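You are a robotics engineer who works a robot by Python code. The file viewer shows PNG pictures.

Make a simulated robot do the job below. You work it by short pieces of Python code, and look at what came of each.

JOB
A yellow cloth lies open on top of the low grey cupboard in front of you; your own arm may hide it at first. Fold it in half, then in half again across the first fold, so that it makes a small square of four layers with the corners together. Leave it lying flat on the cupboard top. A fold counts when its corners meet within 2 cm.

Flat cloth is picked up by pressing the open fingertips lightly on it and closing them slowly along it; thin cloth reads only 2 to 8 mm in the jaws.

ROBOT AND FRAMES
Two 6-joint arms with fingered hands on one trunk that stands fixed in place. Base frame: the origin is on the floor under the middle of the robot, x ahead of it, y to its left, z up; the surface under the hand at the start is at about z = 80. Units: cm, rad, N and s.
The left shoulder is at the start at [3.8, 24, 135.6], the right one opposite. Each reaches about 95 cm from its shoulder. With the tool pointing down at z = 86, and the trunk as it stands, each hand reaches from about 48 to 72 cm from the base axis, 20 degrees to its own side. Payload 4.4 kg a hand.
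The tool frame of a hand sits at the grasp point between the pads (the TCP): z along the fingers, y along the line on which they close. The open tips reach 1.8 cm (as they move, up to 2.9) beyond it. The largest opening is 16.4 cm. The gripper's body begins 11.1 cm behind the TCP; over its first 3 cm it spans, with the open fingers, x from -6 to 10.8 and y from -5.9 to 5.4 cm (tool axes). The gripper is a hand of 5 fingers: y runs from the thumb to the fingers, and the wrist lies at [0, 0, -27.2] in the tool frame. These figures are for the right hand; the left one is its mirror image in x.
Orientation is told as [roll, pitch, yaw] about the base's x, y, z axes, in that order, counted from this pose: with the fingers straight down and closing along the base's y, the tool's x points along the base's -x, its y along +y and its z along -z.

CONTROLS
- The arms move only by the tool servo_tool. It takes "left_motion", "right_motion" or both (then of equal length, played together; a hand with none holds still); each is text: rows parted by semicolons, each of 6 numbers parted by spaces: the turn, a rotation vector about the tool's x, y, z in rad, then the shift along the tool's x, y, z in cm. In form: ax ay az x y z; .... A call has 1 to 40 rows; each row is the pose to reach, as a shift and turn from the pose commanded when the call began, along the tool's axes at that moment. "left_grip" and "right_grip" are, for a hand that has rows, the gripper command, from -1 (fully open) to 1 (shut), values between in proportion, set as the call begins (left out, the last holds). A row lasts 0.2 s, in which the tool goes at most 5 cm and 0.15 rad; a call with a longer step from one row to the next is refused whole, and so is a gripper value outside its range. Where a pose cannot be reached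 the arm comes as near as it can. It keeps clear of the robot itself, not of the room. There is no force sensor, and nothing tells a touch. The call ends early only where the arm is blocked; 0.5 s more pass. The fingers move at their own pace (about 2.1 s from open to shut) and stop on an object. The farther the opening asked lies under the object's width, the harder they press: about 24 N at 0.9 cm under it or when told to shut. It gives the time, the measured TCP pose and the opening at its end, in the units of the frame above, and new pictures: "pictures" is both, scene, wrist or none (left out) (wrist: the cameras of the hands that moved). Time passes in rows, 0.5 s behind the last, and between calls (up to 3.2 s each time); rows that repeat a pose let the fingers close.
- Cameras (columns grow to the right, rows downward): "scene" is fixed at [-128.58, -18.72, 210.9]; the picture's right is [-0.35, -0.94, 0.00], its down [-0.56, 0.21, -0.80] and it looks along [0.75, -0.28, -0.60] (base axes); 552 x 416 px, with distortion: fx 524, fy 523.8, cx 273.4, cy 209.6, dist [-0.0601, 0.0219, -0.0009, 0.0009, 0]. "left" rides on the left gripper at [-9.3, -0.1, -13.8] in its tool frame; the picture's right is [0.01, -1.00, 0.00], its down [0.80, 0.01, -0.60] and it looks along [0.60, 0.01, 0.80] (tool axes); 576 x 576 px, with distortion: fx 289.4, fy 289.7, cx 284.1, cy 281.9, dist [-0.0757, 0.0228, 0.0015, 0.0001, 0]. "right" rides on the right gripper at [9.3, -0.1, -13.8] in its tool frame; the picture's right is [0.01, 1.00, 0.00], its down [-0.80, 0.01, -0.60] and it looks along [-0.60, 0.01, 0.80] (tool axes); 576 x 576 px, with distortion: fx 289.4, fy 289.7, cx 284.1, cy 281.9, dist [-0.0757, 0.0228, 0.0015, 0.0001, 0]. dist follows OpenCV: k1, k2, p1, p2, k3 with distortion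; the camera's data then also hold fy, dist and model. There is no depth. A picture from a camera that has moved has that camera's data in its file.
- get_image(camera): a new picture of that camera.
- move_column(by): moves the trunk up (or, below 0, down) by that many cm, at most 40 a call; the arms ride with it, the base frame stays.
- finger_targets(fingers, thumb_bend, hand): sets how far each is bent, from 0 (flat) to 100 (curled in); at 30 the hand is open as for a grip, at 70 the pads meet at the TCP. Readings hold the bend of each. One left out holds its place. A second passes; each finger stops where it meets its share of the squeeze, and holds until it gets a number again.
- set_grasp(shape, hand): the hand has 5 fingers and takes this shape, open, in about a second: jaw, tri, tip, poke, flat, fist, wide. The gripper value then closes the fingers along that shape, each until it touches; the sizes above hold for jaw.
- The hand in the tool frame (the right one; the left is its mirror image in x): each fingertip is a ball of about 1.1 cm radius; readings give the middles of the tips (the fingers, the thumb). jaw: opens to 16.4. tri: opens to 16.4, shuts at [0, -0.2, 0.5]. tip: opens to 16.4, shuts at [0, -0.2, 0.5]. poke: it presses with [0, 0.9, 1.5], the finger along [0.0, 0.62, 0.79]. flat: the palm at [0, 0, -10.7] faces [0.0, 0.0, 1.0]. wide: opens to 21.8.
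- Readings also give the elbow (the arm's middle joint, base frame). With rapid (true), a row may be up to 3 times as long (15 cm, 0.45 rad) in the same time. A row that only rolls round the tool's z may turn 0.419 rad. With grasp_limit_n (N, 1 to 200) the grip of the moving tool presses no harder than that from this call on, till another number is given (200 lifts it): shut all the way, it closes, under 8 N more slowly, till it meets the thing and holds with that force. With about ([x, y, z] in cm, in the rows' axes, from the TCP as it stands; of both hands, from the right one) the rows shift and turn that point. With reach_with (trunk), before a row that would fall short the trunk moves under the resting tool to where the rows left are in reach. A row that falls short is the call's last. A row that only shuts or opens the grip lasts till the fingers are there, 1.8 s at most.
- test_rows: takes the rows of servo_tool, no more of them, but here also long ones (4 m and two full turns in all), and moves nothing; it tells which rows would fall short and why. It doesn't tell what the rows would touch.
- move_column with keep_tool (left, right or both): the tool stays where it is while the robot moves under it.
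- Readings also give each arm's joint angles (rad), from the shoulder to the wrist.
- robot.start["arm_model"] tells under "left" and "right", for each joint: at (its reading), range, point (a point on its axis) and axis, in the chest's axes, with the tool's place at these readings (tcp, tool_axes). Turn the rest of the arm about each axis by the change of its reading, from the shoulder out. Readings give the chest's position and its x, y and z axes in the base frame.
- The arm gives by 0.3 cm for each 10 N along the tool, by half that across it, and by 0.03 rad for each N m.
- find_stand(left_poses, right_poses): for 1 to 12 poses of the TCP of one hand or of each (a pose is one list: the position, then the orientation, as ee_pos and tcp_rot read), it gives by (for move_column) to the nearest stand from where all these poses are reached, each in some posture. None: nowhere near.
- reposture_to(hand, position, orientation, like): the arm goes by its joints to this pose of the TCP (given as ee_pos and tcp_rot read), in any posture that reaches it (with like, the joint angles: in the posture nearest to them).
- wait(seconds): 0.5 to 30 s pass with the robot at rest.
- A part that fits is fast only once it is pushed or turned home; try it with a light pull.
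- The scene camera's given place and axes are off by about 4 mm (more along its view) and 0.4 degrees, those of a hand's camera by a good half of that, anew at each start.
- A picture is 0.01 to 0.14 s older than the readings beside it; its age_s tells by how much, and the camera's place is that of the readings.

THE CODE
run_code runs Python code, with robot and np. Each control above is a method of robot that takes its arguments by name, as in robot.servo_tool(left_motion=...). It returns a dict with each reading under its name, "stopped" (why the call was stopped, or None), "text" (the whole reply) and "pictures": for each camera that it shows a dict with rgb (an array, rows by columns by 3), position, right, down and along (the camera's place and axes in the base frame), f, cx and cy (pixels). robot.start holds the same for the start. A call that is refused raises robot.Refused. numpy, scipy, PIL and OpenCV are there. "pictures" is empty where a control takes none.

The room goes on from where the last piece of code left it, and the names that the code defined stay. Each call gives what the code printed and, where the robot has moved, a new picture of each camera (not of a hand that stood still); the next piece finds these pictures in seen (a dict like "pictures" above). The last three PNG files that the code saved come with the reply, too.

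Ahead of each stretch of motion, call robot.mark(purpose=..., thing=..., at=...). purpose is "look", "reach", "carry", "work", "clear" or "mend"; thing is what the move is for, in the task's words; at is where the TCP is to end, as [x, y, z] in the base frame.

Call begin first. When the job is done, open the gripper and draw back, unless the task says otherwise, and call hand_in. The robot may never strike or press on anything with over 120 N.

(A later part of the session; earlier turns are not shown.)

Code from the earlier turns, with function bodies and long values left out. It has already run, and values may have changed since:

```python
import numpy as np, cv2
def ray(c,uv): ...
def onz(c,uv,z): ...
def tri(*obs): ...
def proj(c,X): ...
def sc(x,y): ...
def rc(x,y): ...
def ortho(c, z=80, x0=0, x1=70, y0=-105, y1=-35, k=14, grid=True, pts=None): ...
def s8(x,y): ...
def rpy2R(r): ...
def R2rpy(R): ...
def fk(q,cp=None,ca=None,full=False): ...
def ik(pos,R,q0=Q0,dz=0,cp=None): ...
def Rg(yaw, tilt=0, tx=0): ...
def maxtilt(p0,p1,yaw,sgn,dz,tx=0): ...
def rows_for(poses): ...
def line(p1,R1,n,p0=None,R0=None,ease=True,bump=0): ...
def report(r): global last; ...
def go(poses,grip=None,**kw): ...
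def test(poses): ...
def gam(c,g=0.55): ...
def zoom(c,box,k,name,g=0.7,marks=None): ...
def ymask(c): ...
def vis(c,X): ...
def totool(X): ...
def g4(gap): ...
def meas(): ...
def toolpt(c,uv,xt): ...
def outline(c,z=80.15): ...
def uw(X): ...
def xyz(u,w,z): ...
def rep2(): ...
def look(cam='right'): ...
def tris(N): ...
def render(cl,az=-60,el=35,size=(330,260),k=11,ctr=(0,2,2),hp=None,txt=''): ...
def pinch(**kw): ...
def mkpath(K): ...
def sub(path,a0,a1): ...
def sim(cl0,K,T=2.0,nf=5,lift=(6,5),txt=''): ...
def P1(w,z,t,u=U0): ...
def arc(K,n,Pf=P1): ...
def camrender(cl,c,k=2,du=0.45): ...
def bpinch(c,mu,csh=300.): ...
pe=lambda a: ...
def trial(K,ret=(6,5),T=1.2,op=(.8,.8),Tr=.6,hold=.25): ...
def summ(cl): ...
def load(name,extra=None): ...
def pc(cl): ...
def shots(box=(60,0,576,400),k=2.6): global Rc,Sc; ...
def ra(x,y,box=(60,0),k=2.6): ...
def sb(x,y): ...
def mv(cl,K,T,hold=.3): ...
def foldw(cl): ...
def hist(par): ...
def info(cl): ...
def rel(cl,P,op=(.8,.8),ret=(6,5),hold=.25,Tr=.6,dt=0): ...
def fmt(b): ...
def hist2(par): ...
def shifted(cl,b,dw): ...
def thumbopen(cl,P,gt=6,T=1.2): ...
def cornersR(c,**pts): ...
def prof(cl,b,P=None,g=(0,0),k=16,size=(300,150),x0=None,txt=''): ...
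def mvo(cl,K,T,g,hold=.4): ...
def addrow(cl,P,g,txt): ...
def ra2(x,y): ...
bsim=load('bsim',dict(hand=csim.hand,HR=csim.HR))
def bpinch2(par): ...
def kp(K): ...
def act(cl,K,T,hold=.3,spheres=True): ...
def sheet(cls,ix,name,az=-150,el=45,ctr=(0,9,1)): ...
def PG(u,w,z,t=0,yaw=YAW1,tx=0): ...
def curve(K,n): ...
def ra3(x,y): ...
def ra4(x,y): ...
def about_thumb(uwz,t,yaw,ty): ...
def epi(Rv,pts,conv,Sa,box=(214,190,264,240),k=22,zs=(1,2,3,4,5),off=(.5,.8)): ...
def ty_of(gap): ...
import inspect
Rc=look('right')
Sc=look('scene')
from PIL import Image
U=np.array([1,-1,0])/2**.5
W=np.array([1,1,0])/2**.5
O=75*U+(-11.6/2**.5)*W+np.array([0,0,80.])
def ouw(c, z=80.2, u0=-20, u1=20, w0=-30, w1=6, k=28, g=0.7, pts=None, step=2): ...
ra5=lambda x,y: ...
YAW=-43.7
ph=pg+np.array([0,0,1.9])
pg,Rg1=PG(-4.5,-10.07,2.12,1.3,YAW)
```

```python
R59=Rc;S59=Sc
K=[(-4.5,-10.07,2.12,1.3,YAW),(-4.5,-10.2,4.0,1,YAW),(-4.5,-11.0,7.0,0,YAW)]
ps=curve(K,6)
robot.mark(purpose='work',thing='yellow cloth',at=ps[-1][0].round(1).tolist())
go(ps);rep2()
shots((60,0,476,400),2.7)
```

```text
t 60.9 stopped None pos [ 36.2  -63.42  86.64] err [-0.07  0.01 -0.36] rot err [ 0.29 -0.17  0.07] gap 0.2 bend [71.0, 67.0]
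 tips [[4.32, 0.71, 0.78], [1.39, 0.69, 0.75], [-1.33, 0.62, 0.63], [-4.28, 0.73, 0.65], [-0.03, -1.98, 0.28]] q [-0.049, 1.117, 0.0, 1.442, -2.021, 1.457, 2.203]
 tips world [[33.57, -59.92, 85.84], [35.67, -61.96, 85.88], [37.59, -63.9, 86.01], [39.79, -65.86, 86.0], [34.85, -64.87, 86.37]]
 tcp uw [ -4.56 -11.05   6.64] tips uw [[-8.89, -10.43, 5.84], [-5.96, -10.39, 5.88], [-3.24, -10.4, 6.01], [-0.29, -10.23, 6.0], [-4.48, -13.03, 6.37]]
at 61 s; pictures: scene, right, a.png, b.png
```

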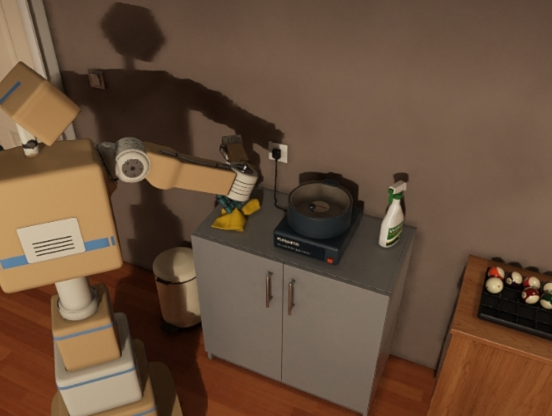

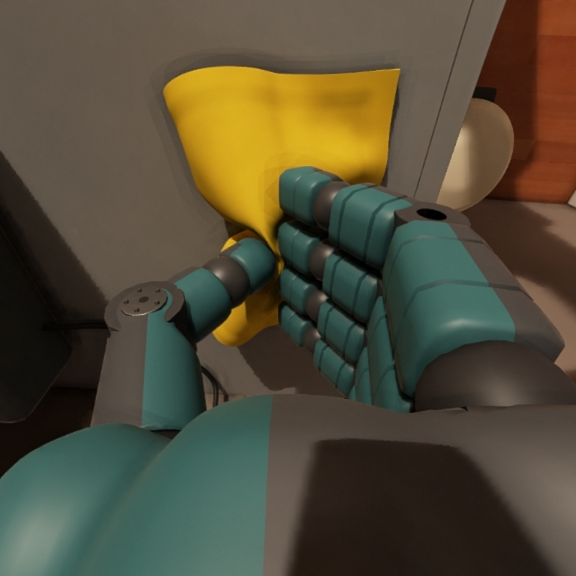

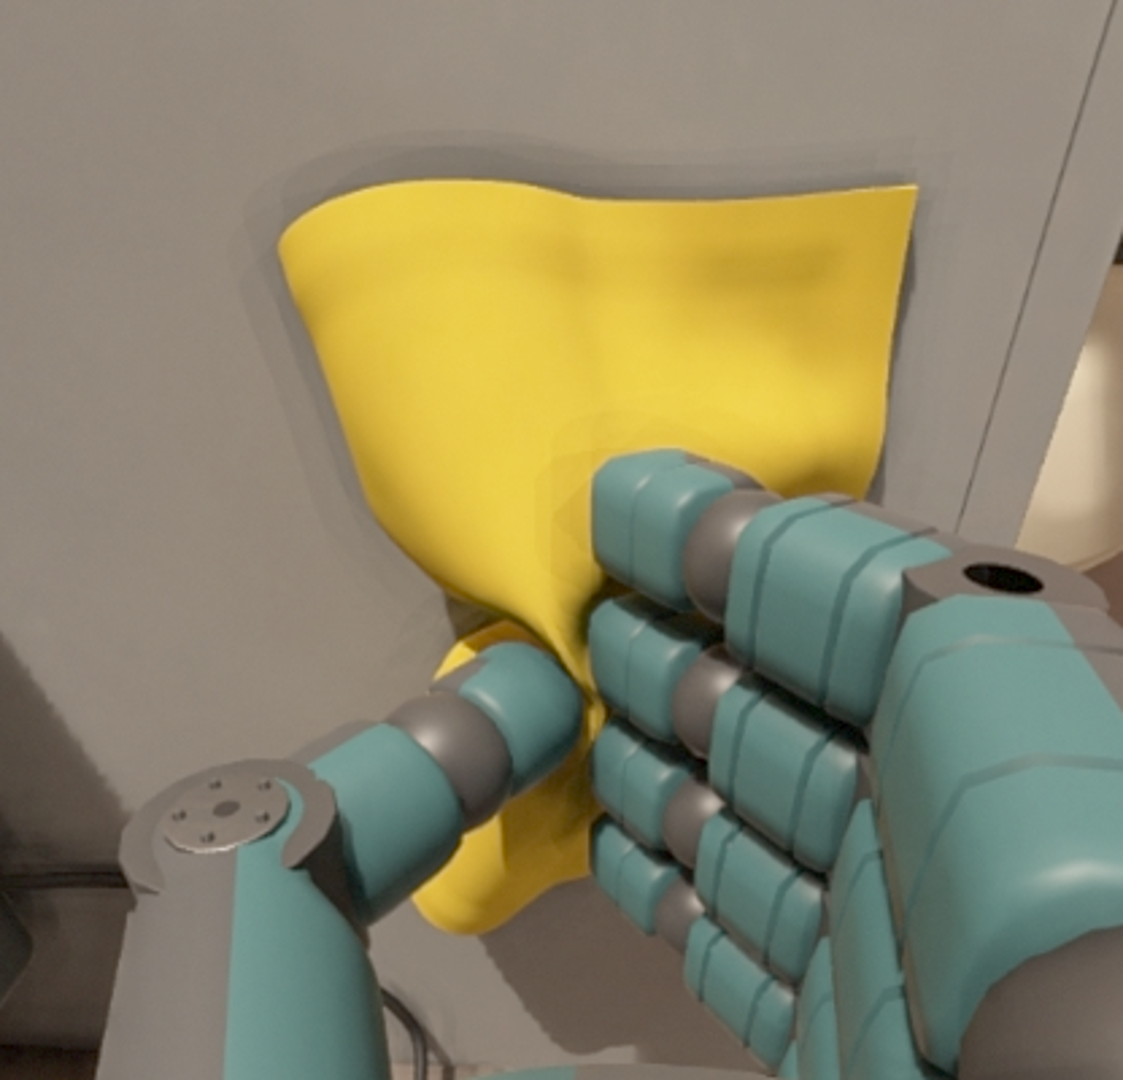

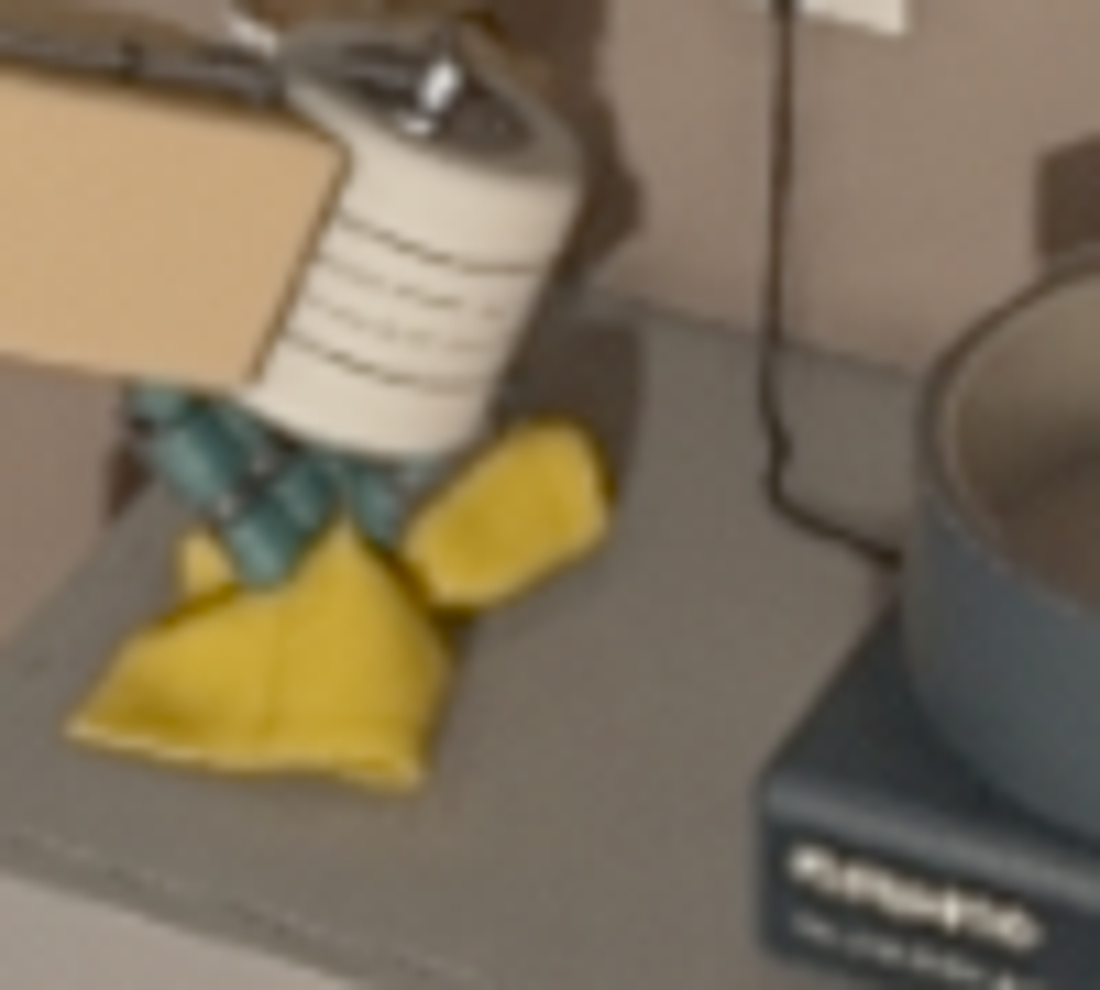

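```python
R61=Rc;S61=Sc
ra6=lambda x,y: ra(x,y,(60,0),2.7)
for n,h,s in [('D',(917,186),(66,735)),('fold near',(280,245),(422,775)),('fold far',(425,915),(605,480)),('pinch',(590,715),(345,520))]:
    X,e=tri((Rc,ra6(*h)),(Sc,sb(*s)));print(n,uw(X).round(1),e)
Image.fromarray(ouw(Rc,81,u0=-19,u1=11,w0=-24,w1=4,k=36)).save('c.png')
import shutil;print(shutil.which('gcc'),shutil.which('cc'))
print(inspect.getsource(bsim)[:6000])
```

```text
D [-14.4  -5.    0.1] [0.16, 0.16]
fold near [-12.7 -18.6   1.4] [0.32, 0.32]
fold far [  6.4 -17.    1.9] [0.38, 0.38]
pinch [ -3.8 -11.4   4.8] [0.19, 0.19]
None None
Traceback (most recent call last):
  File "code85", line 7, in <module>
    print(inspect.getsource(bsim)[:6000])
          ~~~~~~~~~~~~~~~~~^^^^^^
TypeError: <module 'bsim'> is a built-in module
at 61 s; pictures: c.png
```

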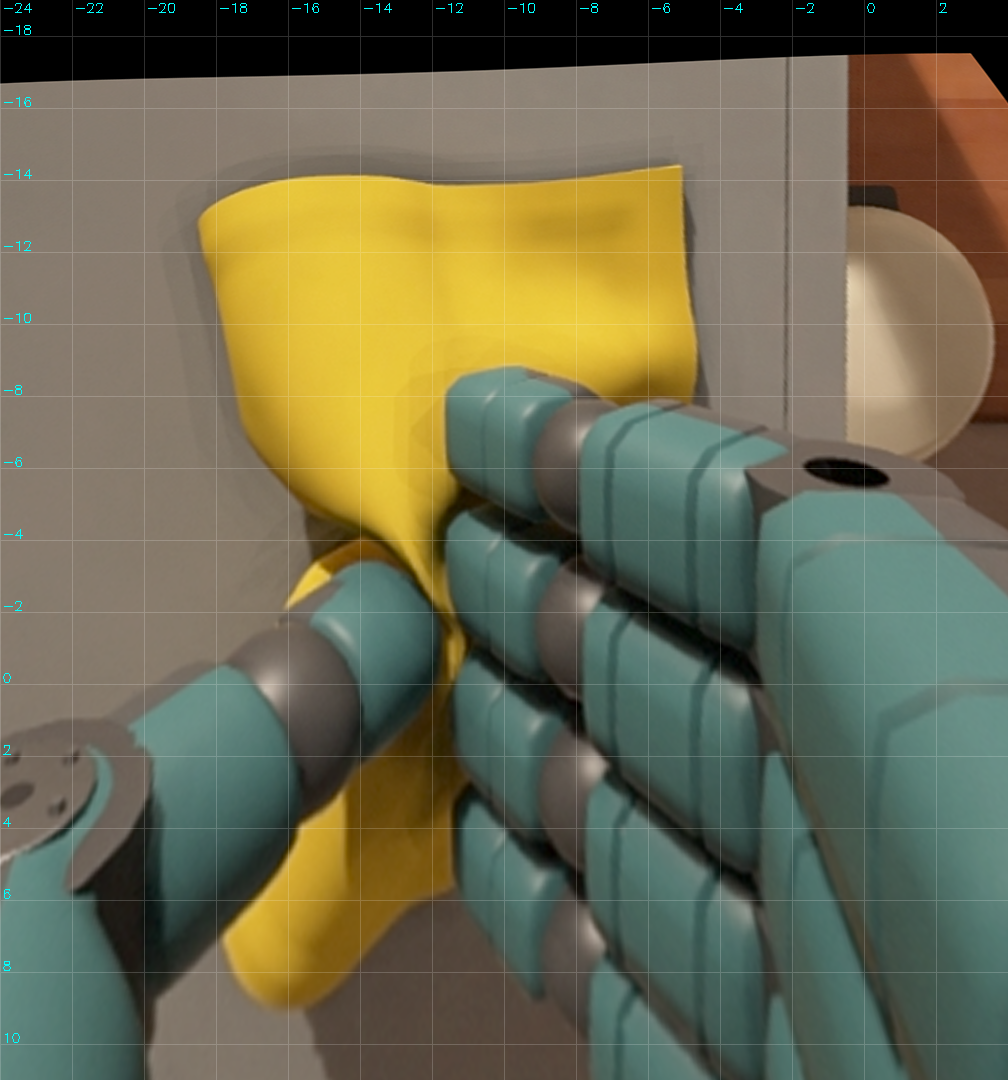

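```python
import os
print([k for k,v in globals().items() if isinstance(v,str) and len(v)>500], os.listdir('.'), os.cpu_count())
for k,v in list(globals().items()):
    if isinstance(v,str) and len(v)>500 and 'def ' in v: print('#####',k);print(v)
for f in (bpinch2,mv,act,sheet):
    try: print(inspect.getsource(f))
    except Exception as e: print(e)
```

```text
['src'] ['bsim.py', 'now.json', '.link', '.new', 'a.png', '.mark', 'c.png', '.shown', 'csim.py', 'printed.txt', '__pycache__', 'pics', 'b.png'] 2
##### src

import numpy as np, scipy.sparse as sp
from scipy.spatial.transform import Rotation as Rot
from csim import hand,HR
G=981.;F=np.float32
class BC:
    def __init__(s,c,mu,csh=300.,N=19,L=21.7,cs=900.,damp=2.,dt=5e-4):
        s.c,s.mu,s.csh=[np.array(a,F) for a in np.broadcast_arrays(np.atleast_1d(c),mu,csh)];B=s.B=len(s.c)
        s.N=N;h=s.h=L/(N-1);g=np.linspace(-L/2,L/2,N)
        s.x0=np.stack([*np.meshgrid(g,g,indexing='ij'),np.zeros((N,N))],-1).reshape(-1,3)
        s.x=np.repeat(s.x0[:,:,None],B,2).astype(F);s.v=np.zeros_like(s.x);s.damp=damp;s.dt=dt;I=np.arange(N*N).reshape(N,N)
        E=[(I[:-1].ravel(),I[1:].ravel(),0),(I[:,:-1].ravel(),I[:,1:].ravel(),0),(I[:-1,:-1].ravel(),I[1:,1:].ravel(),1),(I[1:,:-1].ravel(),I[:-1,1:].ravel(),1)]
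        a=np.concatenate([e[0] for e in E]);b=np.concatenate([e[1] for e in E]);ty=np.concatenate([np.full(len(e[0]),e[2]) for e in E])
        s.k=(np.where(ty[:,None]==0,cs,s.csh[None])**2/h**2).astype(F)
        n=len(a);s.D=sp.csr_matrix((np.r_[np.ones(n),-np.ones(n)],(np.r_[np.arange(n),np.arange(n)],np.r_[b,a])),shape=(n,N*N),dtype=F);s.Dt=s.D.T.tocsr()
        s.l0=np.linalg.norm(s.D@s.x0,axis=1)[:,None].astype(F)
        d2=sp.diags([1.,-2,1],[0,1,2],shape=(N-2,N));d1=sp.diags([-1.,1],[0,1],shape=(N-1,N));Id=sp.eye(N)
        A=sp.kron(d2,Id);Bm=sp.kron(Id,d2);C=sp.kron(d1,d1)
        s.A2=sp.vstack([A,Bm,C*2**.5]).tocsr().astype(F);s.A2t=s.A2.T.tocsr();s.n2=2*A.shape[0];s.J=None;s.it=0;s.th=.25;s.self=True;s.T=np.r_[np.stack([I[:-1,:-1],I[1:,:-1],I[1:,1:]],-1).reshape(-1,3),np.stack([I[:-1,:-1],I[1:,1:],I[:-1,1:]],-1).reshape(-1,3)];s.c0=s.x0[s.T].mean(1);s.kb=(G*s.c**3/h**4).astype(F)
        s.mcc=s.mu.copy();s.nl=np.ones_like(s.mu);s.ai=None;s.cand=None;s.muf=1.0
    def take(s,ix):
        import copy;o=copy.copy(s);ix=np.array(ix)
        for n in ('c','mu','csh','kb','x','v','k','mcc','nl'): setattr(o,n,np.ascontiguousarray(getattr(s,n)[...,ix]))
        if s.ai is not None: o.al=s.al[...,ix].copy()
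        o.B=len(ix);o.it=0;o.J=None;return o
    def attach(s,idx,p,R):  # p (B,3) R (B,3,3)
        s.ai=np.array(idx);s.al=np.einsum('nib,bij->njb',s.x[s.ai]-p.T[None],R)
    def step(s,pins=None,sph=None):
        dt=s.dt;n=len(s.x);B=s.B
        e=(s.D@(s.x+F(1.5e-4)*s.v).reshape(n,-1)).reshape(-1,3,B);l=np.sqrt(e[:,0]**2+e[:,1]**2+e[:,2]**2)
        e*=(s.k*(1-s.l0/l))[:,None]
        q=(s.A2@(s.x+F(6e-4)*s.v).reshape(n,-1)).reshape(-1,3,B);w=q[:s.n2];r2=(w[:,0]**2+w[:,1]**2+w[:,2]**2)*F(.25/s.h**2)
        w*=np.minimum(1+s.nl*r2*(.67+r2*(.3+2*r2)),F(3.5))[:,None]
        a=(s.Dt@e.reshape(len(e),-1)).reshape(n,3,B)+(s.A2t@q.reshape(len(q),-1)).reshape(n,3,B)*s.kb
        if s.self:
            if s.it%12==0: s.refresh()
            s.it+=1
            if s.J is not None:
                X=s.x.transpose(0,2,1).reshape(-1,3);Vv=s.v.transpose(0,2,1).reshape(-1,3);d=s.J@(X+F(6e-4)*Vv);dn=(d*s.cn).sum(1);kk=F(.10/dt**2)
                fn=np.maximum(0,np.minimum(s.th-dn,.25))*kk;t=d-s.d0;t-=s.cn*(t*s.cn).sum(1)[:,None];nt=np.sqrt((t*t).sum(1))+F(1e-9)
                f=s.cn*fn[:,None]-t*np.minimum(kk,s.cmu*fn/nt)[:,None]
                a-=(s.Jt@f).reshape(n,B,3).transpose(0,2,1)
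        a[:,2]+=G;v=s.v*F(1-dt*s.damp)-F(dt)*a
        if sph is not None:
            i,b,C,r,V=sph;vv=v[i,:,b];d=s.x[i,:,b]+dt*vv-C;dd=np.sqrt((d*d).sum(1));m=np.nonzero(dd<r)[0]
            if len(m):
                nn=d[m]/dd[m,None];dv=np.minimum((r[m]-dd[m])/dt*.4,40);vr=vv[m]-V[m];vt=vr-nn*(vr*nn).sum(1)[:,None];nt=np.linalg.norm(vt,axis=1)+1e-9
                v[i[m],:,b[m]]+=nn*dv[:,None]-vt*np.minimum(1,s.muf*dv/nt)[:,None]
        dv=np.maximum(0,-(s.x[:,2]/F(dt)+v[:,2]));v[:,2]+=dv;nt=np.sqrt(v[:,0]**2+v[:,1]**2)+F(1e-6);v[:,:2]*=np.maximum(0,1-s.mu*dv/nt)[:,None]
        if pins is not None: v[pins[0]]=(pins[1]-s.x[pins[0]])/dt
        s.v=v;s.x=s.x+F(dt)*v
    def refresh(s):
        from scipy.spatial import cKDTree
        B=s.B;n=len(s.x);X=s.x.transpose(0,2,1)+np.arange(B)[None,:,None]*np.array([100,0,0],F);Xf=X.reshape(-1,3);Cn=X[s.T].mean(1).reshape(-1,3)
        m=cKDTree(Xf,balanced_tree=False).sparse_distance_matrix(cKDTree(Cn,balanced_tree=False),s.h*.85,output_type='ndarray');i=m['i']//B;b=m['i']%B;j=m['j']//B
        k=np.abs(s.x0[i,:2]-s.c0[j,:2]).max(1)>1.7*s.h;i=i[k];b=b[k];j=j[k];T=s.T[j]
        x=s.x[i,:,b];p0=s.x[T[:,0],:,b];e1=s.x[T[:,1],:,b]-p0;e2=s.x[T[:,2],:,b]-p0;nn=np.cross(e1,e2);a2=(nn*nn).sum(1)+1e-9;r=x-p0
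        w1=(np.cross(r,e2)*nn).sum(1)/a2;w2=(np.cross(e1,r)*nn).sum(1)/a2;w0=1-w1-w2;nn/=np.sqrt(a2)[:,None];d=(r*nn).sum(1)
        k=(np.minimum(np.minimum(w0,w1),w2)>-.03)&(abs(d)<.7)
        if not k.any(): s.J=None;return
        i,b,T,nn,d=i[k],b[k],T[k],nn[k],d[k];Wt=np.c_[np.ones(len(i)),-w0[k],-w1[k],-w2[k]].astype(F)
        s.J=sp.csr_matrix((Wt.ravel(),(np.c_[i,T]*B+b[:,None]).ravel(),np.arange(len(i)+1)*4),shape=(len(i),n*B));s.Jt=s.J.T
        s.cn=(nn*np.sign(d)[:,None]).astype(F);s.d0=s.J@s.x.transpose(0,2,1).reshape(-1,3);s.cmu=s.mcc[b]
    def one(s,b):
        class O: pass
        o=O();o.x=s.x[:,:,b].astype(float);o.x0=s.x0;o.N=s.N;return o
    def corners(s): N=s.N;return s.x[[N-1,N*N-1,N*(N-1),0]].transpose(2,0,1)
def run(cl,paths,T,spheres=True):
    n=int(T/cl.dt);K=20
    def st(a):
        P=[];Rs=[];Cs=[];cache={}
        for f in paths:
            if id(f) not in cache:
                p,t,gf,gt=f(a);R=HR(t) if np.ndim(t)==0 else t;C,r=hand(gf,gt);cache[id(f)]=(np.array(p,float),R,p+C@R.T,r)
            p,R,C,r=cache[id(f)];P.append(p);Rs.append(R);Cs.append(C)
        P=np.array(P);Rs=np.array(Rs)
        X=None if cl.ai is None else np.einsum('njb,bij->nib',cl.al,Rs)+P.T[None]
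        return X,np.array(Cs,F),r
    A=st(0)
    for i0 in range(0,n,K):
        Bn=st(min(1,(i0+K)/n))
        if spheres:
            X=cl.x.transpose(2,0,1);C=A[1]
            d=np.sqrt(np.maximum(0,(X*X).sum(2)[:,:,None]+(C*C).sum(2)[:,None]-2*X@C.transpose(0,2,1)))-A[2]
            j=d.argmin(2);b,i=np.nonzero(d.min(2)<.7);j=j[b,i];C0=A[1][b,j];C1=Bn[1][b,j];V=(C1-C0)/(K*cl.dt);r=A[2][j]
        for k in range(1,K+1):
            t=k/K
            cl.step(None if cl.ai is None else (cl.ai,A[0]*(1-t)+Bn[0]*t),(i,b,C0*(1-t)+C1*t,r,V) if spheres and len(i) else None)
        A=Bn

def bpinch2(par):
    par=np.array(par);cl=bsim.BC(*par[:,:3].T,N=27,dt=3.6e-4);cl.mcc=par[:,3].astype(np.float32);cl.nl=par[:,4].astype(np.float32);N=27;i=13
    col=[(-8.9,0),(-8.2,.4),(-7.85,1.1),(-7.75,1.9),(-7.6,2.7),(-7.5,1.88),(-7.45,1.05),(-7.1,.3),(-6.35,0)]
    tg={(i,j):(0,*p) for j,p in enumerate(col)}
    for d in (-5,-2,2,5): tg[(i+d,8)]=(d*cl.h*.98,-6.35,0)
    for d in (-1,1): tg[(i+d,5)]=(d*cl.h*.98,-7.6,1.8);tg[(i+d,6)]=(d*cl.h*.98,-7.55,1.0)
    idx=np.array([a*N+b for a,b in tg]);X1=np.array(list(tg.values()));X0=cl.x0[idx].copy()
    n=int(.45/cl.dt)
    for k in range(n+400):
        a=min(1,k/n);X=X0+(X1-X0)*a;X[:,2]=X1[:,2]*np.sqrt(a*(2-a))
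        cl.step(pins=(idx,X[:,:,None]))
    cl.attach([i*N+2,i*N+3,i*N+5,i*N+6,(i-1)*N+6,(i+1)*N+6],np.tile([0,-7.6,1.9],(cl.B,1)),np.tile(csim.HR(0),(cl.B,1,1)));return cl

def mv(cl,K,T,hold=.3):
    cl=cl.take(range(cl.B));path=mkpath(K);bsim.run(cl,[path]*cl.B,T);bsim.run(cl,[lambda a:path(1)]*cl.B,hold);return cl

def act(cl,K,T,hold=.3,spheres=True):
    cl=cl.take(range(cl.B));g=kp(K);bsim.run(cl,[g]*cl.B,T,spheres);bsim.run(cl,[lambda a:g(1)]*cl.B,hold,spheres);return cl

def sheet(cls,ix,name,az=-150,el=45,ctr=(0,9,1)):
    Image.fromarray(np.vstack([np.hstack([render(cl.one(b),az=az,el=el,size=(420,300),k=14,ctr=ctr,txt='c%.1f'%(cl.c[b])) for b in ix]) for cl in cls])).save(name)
at 61 s; pictures: none, as the robot has not moved
```

```python
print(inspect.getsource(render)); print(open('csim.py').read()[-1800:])
import time
def zstate(par,N=23,top=15.75,dt=4.2e-4):
    par=np.array(par,float);cl=bsim.BC(*par[:,:3].T,N=N,dt=dt);cl.mcc=par[:,3].astype(np.float32);cl.nl=np.ones(len(par),np.float32)
    L=21.7;s=cl.x0[:,1]+L/2;sf=L-top;r=.75   # s=0: A/B edge, s=L: D/C edge
    y=np.zeros_like(s);z=np.zeros_like(s);a=(s-sf)/r
    lo=a<-np.pi/2;hi=a>np.pi/2;m=~(lo|hi)
    y[lo]=r+(sf-s[lo]-r*np.pi/2);y[m]=r-r*np.cos(a[m]);z[m]=r+r*np.sin(a[m]);d=s[hi]-sf-r*np.pi/2;y[hi]=r+d;z[hi]=np.maximum(.3,2*r-.2*d)
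    cl.x=np.repeat(np.c_[cl.x0[:,0]-4.5,y-15.85,z][:,:,None],cl.B,2).astype(np.float32)
    for k in range(int(.3/cl.dt)): cl.step()
    return cl
par=[(c,.3,csh,mcc) for c,csh,mcc in [(1.2,100,.8),(1.5,100,.8),(1.9,100,.8),(1.2,300,.8),(1.5,300,.8),(1.5,100,.3)]]
t0=time.time();Z0=zstate(par);print(time.time()-t0)
N=Z0.N
for b in range(Z0.B):
    e=Z0.x[:N,:,b];print(par[b],'A',e[0].round(1),'D',e[-1].round(1),'fold',e[:,1].min().round(1),'h',e[:,2].max().round(1))
```

```text
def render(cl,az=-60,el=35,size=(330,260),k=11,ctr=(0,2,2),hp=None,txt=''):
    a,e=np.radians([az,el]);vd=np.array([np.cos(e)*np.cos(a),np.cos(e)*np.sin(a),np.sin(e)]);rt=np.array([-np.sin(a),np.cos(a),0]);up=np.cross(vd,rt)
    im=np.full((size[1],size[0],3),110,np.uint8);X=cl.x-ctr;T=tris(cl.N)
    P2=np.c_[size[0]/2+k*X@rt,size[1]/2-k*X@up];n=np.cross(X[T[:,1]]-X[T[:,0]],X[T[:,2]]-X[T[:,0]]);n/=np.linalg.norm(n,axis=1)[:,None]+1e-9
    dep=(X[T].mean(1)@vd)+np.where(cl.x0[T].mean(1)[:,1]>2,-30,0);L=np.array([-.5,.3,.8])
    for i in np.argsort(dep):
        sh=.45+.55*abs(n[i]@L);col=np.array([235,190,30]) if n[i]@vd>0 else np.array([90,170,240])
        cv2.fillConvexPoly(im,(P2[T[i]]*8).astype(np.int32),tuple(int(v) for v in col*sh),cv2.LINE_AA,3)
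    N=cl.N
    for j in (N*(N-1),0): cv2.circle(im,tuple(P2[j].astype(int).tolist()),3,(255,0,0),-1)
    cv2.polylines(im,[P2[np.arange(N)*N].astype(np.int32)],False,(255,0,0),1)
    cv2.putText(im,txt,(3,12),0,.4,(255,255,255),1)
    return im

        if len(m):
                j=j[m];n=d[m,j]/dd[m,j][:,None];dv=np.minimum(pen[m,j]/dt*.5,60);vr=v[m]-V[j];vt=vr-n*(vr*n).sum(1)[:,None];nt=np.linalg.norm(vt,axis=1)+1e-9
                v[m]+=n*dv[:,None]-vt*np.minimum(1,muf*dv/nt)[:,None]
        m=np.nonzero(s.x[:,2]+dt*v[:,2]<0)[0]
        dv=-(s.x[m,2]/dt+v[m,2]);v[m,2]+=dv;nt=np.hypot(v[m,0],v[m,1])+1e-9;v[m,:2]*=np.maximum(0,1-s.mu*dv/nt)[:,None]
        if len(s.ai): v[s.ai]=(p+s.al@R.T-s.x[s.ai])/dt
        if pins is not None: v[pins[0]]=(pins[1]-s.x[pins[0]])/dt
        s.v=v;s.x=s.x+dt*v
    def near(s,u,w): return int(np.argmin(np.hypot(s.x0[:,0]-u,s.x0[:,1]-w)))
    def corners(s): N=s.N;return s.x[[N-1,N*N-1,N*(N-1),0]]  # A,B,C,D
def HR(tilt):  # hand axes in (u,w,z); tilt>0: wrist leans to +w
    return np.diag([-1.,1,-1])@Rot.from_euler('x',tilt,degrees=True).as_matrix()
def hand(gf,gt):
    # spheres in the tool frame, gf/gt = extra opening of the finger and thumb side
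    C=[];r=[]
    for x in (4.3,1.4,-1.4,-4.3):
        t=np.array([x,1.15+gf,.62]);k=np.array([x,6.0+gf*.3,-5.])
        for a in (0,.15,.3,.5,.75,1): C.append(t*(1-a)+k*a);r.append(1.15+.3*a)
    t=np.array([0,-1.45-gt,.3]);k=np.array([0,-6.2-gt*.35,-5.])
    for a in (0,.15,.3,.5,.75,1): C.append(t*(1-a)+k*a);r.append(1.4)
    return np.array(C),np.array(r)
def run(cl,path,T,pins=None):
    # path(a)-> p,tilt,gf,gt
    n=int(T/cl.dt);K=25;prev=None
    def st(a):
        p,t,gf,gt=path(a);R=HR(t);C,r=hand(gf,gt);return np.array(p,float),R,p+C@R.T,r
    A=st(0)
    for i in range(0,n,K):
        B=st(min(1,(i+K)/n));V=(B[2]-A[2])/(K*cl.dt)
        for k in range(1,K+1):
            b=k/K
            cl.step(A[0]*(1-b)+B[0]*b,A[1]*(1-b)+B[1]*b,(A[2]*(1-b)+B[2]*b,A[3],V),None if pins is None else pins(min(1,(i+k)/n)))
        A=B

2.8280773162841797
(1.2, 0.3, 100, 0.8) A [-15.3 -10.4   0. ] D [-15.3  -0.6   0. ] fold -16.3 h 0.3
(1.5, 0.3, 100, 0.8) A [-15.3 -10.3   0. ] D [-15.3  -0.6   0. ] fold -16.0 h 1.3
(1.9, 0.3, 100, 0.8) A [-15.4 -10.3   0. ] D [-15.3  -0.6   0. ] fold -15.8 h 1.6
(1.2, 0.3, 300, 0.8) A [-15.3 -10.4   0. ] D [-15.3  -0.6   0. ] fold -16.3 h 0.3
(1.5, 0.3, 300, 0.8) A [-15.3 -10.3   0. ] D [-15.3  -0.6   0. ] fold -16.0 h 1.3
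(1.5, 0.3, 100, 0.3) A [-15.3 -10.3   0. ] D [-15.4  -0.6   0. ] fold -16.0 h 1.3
at 61 s; pictures: none, as the robot has not moved
```

```python
from scipy.interpolate import PchipInterpolator
def drive(cl,idx,X1,T,lift=False):
    X0=cl.x[idx].copy();X1=np.array(X1,np.float32);X1=X1[:,:,None] if X1.ndim==2 else X1;n=int(T/cl.dt)
    for k in range(n):
        a=(k+1)/n;a=a*a*(3-2*a);X=X0+(X1-X0)*a
        if lift: X[:,2]=X0[:,2]+(X1[:,2]-X0[:,2])*np.sqrt(a*(2-a))
        cl.step(pins=(idx,X))
def carry(cl,K,speed=12,hold=.3):
    # K: list of offsets (du,dw,dz[,lean]) of the pinch; pinned set cl.pi
    cl=cl.take(range(cl.B));K=np.array([[0,0,0,0]]+[list(k)+[0]*(4-len(k)) for k in K],float);d=np.r_[0,np.cumsum(np.linalg.norm(np.diff(K[:,:3],axis=0),axis=1)+.03*abs(np.diff(K[:,3]))+1e-3)]
    f=PchipInterpolator(d/d[-1],K);n=int(d[-1]/speed/cl.dt);X0=cl.x[cl.pi].copy();c0=X0.mean(0,keepdims=True);a=np.linspace(0,1,n);P=f(.5*a+.5*a*a*(3-2*a))
    for k in range(n+int(hold/cl.dt)):
        p=P[min(k,n-1)];t=np.radians(p[3]);D=X0-c0;X=X0.copy()
        if t: X[:,1]=c0[:,1]+D[:,1]*np.cos(t)+D[:,2]*np.sin(t);X[:,2]=c0[:,2]-D[:,1]*np.sin(t)+D[:,2]*np.cos(t)
        cl.step(pins=(cl.pi,(X+p[:3,None]).astype(np.float32)))
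    return cl
def free(cl,T=.6):
    cl=cl.take(range(cl.B))
    for k in range(int(T/cl.dt)): cl.step()
    return cl
def rend(cl,b,az=-175,el=40,size=(300,240),k=9,ctr=(-4.5,-13,1),txt=''):
    a,e=np.radians([az,el]);vd=np.array([np.cos(e)*np.cos(a),np.cos(e)*np.sin(a),np.sin(e)]);rt=np.array([-np.sin(a),np.cos(a),0]);up=np.cross(vd,rt)
    im=np.full((size[1],size[0],3),110,np.uint8);X=cl.x[:,:,b]-ctr;T=cl.T
    P2=np.c_[size[0]/2+k*X@rt,size[1]/2-k*X@up];n=np.cross(X[T[:,1]]-X[T[:,0]],X[T[:,2]]-X[T[:,0]]);n/=np.linalg.norm(n,axis=1)[:,None]+1e-9
    Xc=X[T].mean(1);dep=Xc@vd+3*np.minimum(Xc[:,2]+ctr[2],.6);L=np.array([-.5,-.3,.8])
    for i in np.argsort(dep):
        sh=.4+.6*abs(n[i]@L);col=np.array([235,190,30]) if n[i]@vd>0 else np.array([90,170,240])
        cv2.fillConvexPoly(im,(P2[T[i]]*8).astype(np.int32),tuple(int(v) for v in col*sh),cv2.LINE_AA,3)
    N=cl.N
    cv2.polylines(im,[P2[np.arange(N)*N].astype(np.int32)],False,(255,0,0),1);cv2.polylines(im,[P2[np.arange(N)*N+N-1].astype(np.int32)],False,(255,255,255),1)
    cv2.putText(im,txt,(3,12),0,.4,(255,255,255),1);return im
def tell(cl):
    N=cl.N
    for b in range(cl.B):
        e=cl.x[:N,:,b];m=cl.x[N//2*N:N//2*N+N,:,b];k=e[:,1].argmin();print(' c%.1f sh%d cc%.1f'%(cl.c[b],cl.csh[b],cl.mcc[b]),'A',e[0].round(1),'D',e[-1].round(1),'fold',e[k].round(1),'h %.1f'%e[:,2].max(),'| mid AB',m[0,1:].round(1),'DC',m[-1,1:].round(1),'zmax %.1f'%cl.x[:,2,b].max())
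def pic(cls,name,**kw): Image.fromarray(np.vstack([np.hstack([rend(c,b,**kw) for b in range(c.B)]) for c in cls])).save(name)
par=[(c,.3,csh,mcc) for c,csh,mcc in [(1.5,40,.8),(1.5,100,.8),(1.9,100,.8),(1.6,300,.8),(1.6,100,.3)]]
Z0=zstate(par);cl=Z0.take(range(Z0.B));N=cl.N;I=lambda i,j:i*N+j
idx=np.array([I(11,9),I(7,15),I(10,15),I(12,15),I(15,15),I(11,12)]);X1=cl.x[idx].copy();X1[0,1]+=.9;X1[0,2]=.3;X1[1:5,1]-=2;X1[5,1]=-11;X1[5,2]=2.3
drive(cl,idx,X1,.35,lift=True);Z1=cl.take(range(cl.B))
cl.pi=np.array([I(11,11),I(11,12),I(11,13)]);drive(cl,np.r_[cl.pi,idx[:5]],np.concatenate([np.repeat(np.array([[-4.5,-11.2,1.4],[-4.5,-11,2.35],[-4.5,-10.8,1.4]])[:,:,None],cl.B,2),cl.x[idx[:5]]]),.1)
Z2=carry(cl,[(0,-.1,1.6),(0,-.7,3.9)]);tell(Z2);pic([Z0,Z1,Z2],'c.png')
```

```text
c1.5 sh40 cc0.8 A [-15.3 -10.2   0. ] D [-14.6  -1.2   0. ] fold [-14.8 -15.9   0. ] h 0.3 | mid AB [-10.2   0. ] DC [-4.7  0. ] zmax 6.2
 c1.5 sh100 cc0.8 A [-15.3 -10.4   0. ] D [-15.2  -2.9   0. ] fold [-14.9 -16.9   0.8] h 1.5 | mid AB [-10.1   0. ] DC [-4.2  0. ] zmax 6.2
 c1.9 sh100 cc0.8 A [-15.3 -10.4   0. ] D [-15.2  -3.2   0. ] fold [-15.  -16.8   1. ] h 2.1 | mid AB [-10.   0.] DC [-4.3  0. ] zmax 6.2
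 c1.6 sh300 cc0.8 A [-15.4 -10.5   0. ] D [-14.1  -3.7   0. ] fold [-15.1 -16.3   2.2] h 3.2 | mid AB [-10.1   0. ] DC [-3.1  2.1] zmax 6.2
 c1.6 sh100 cc0.3 A [-15.3 -10.4   0. ] D [-15.2  -3.3   0. ] fold [-14.9 -17.    0.7] h 1.6 | mid AB [-10.   0.] DC [-4.2  0. ] zmax 6.2
at 61 s; pictures: c.png
```

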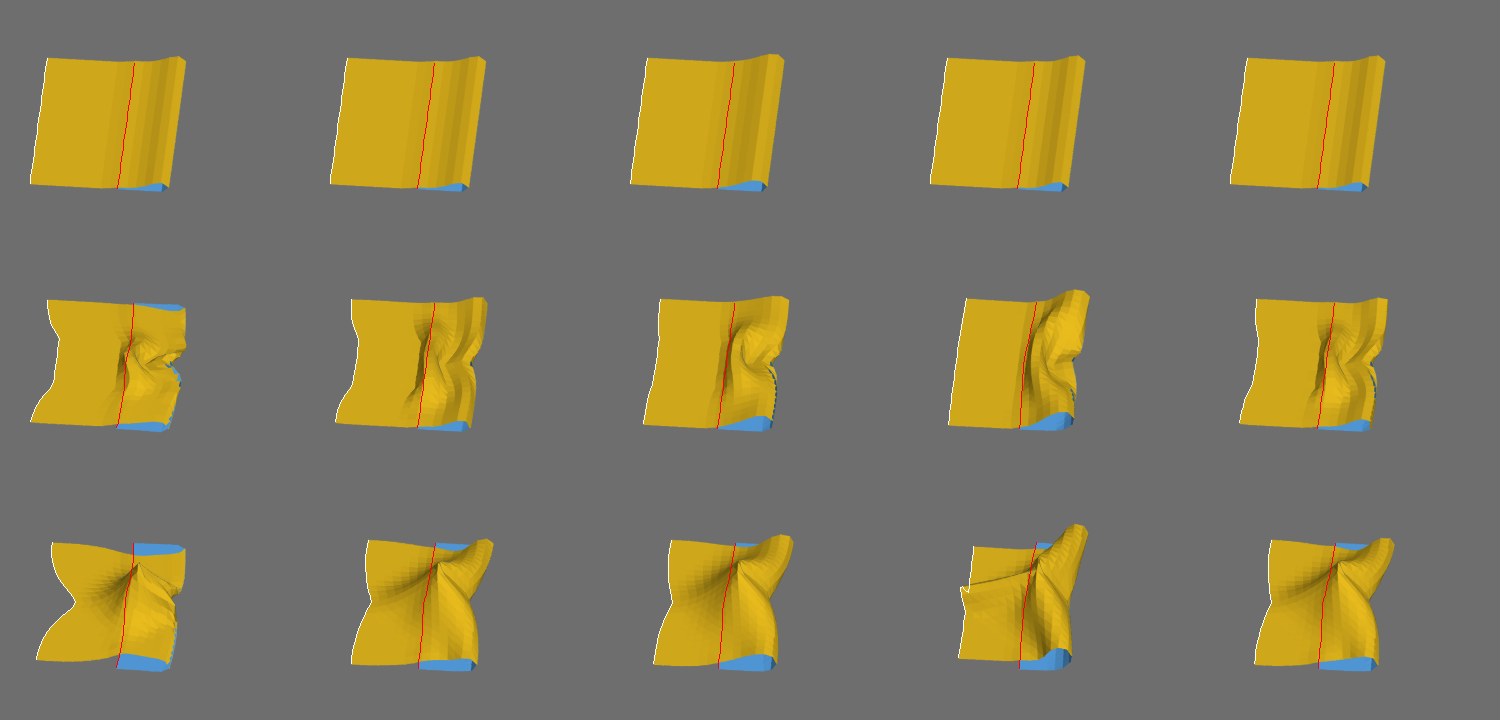

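```python
par=[(c,.3,csh,mcc) for c,csh,mcc in [(1.6,100,.8),(1.9,100,.8),(1.6,180,.8),(1.9,180,.8),(1.7,300,.8)]]
Z0=zstate(par);res=[]
for trapped in (0,1):
    cl=Z0.take(range(Z0.B))
    idx=[I(11,9),I(7,15),I(10,15),I(12,15),I(15,15),I(11,12),I(11,3)]+([I(10,0),I(12,0),I(7,0),I(15,0),I(11,1)] if trapped else [])
    idx=np.array(idx);X1=cl.x[idx].copy();X1[0,1]+=.7;X1[0,2]=.3;X1[1:5,1]-=2;X1[5,1]=-11.2;X1[5,2]=2.3;X1[6,1]+=.7
    if trapped: X1[7:11,1]=-10.9;X1[7:9,2]=.6;X1[11,1]=-11.3;X1[11,2]=1.4
    drive(cl,idx,X1,.35,lift=True);A1=cl.take(range(cl.B))
    cl.pi=np.array([I(11,11),I(11,12),I(11,13)]+([I(11,1)] if trapped else []))
    drive(cl,np.r_[cl.pi,idx[:5]],np.concatenate([np.repeat(np.array([[-4.5,-11.6,1.4],[-4.5,-11.3,2.3],[-4.5,-11,1.4],[-4.5,-11.3,1.5]])[:len(cl.pi),:,None],cl.B,2),cl.x[idx[:5]]]),.1)
    A2=carry(cl,[(0,-.1,1.6),(0,-.5,3.9)]);print('trapped',trapped);tell(A1);tell(A2);res.append((A1,A2))
def camview(cl,b,c,box,k):
    X=O+cl.x[:,0,b][:,None]*U+cl.x[:,1,b][:,None]*W+np.outer(cl.x[:,2,b]+.2,[0,0,1]);P=(proj(c,X)+.5-box[:2])*k;T=cl.T
    im=np.full((int((box[3]-box[1])*k),int((box[2]-box[0])*k),3),120,np.uint8);n=np.cross(X[T[:,1]]-X[T[:,0]],X[T[:,2]]-X[T[:,0]]);n/=np.linalg.norm(n,axis=1)[:,None]+1e-9
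    Xc=X[T].mean(1);v=np.array(c['position'])-Xc;dep=-np.linalg.norm(v,axis=1)+4*np.minimum(Xc[:,2]-80,.8);L=-.5*U-.3*W+[0,0,.8]
    for i in np.argsort(dep):
        col=np.array([235,190,30]) if n[i]@v[i]<0 else np.array([90,170,240])
        cv2.fillConvexPoly(im,(P[T[i]]*8).astype(np.int32),tuple(int(q) for q in col*(.35+.65*abs(n[i]@L))),cv2.LINE_AA,3)
    return im
def crop(c,box,k): return np.array(Image.fromarray(gam(c,.7)).crop(box).resize((int((box[2]-box[0])*k),int((box[3]-box[1])*k)),Image.BICUBIC))
bh=(130,40,430,370);bs=(205,190,265,240)
rows=[]
for A1,A2 in res:
    rows.append(np.hstack([crop(R61,bh,.8)]+[camview(A2,b,R61,bh,.8) for b in range(5)]))
    rows.append(np.hstack([crop(S61,bs,4)]+[camview(A2,b,S61,bs,4) for b in range(5)]))
Image.fromarray(np.vstack(rows)).save('c.png')
```

```text
trapped 0
 c1.6 sh100 cc0.8 A [-15.3 -10.4   0. ] D [-15.2  -1.4   0. ] fold [-15.2 -16.2   0.4] h 1.4 | mid AB [-9.7  0. ] DC [-2.6  0. ] zmax 2.3
 c1.9 sh100 cc0.8 A [-15.3 -10.4   0. ] D [-15.3  -2.2   0. ] fold [-14.9 -16.5   1.1] h 1.7 | mid AB [-9.7  0. ] DC [-2.6  0. ] zmax 2.3
 c1.6 sh180 cc0.8 A [-15.4 -10.5   0. ] D [-15.3  -2.1   0. ] fold [-15.  -16.7   1.1] h 1.4 | mid AB [-9.7  0. ] DC [-2.6  0. ] zmax 2.4
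 c1.9 sh180 cc0.8 A [-15.4 -10.5   0. ] D [-15.3  -2.3   0. ] fold [-15.  -16.7   1.2] h 1.8 | mid AB [-9.7  0. ] DC [-2.6  0. ] zmax 2.4
 c1.7 sh300 cc0.8 A [-15.4 -10.5   0. ] D [-15.3  -2.4   0. ] fold [-15.  -16.5   1.4] h 2.1 | mid AB [-9.8  0. ] DC [-2.6  0. ] zmax 2.4
 c1.6 sh100 cc0.8 A [-15.3 -10.4   0. ] D [-15.2  -3.1   0. ] fold [-14.9 -16.9   0.8] h 1.5 | mid AB [-10.   0.] DC [-4.2  0. ] zmax 6.2
 c1.9 sh100 cc0.8 A [-15.3 -10.4   0. ] D [-15.2  -3.1   0. ] fold [-15.  -16.8   1. ] h 2.0 | mid AB [-10.   0.] DC [-4.3  0. ] zmax 6.2
 c1.6 sh180 cc0.8 A [-15.4 -10.6   0. ] D [-14.8  -4.    0. ] fold [-14.9 -16.8   1.4] h 2.6 | mid AB [-9.9  0. ] DC [-3.4  1.4] zmax 6.2
 c1.9 sh180 cc0.8 A [-15.4 -10.5   0. ] D [-15.  -4.   0.] fold [-15.  -16.8   1.4] h 2.9 | mid AB [-10.   0.] DC [-3.5  1. ] zmax 6.2
 c1.7 sh300 cc0.8 A [-15.4 -10.4   0. ] D [-14.7  -4.2   0. ] fold [-15.1 -16.4   2. ] h 3.4 | mid AB [-10.   0.] DC [-3.2  1.6] zmax 6.2
trapped 1
 c1.6 sh100 cc0.8 A [-15.3 -10.5   0. ] D [-15.2  -1.7   0. ] fold [-15.1 -16.3   0.3] h 1.4 | mid AB [-10.7   0.6] DC [-2.6  0. ] zmax 2.3
 c1.9 sh100 cc0.8 A [-15.3 -10.5   0. ] D [-15.3  -2.2   0. ] fold [-14.9 -16.6   1.2] h 1.7 | mid AB [-10.7   0.6] DC [-2.6  0. ] zmax 2.3
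 c1.6 sh180 cc0.8 A [-15.3 -10.7   0. ] D [-15.3  -2.3   0. ] fold [-15.  -16.7   1.3] h 1.7 | mid AB [-10.7   0.6] DC [-2.6  0. ] zmax 2.3
 c1.9 sh180 cc0.8 A [-15.3 -10.7   0. ] D [-15.3  -2.3   0. ] fold [-15.  -16.6   1.4] h 1.9 | mid AB [-10.7   0.6] DC [-2.6  0. ] zmax 2.4
 c1.7 sh300 cc0.8 A [-15.4 -10.7   0. ] D [-15.3  -2.3   0. ] fold [-15.  -16.7   1.3] h 1.9 | mid AB [-10.8   0.6] DC [-2.6  0. ] zmax 2.4
 c1.6 sh100 cc0.8 A [-13.7 -10.3   0. ] D [-15.3  -3.7   0. ] fold [-14.  -17.1   0.2] h 1.4 | mid AB [-11.2   4.7] DC [-4.3  0. ] zmax 6.2
 c1.9 sh100 cc0.8 A [-13.7 -10.1   0. ] D [-15.2  -3.2   0. ] fold [-14.7 -16.7   0.5] h 1.8 | mid AB [-11.1   4.7] DC [-4.2 -0. ] zmax 6.2
 c1.6 sh180 cc0.8 A [-13.7 -10.4   0. ] D [-15.3  -5.1   0. ] fold [-13.  -18.    0.6] h 1.4 | mid AB [-11.1   4.7] DC [-4.1  0. ] zmax 6.2
 c1.9 sh180 cc0.8 A [-13.8  -9.7   0. ] D [-15.4  -4.8   0. ] fold [-13.7 -17.3   0.8] h 1.9 | mid AB [-11.1   4.7] DC [-4.2  0. ] zmax 6.2
 c1.7 sh300 cc0.8 A [-13.7 -10.2   0. ] D [-15.3  -5.1   0. ] fold [-12.9 -17.9   0.6] h 1.5 | mid AB [-11.1   4.8] DC [-3.6  0.8] zmax 6.2
at 61 s; pictures: c.png
```

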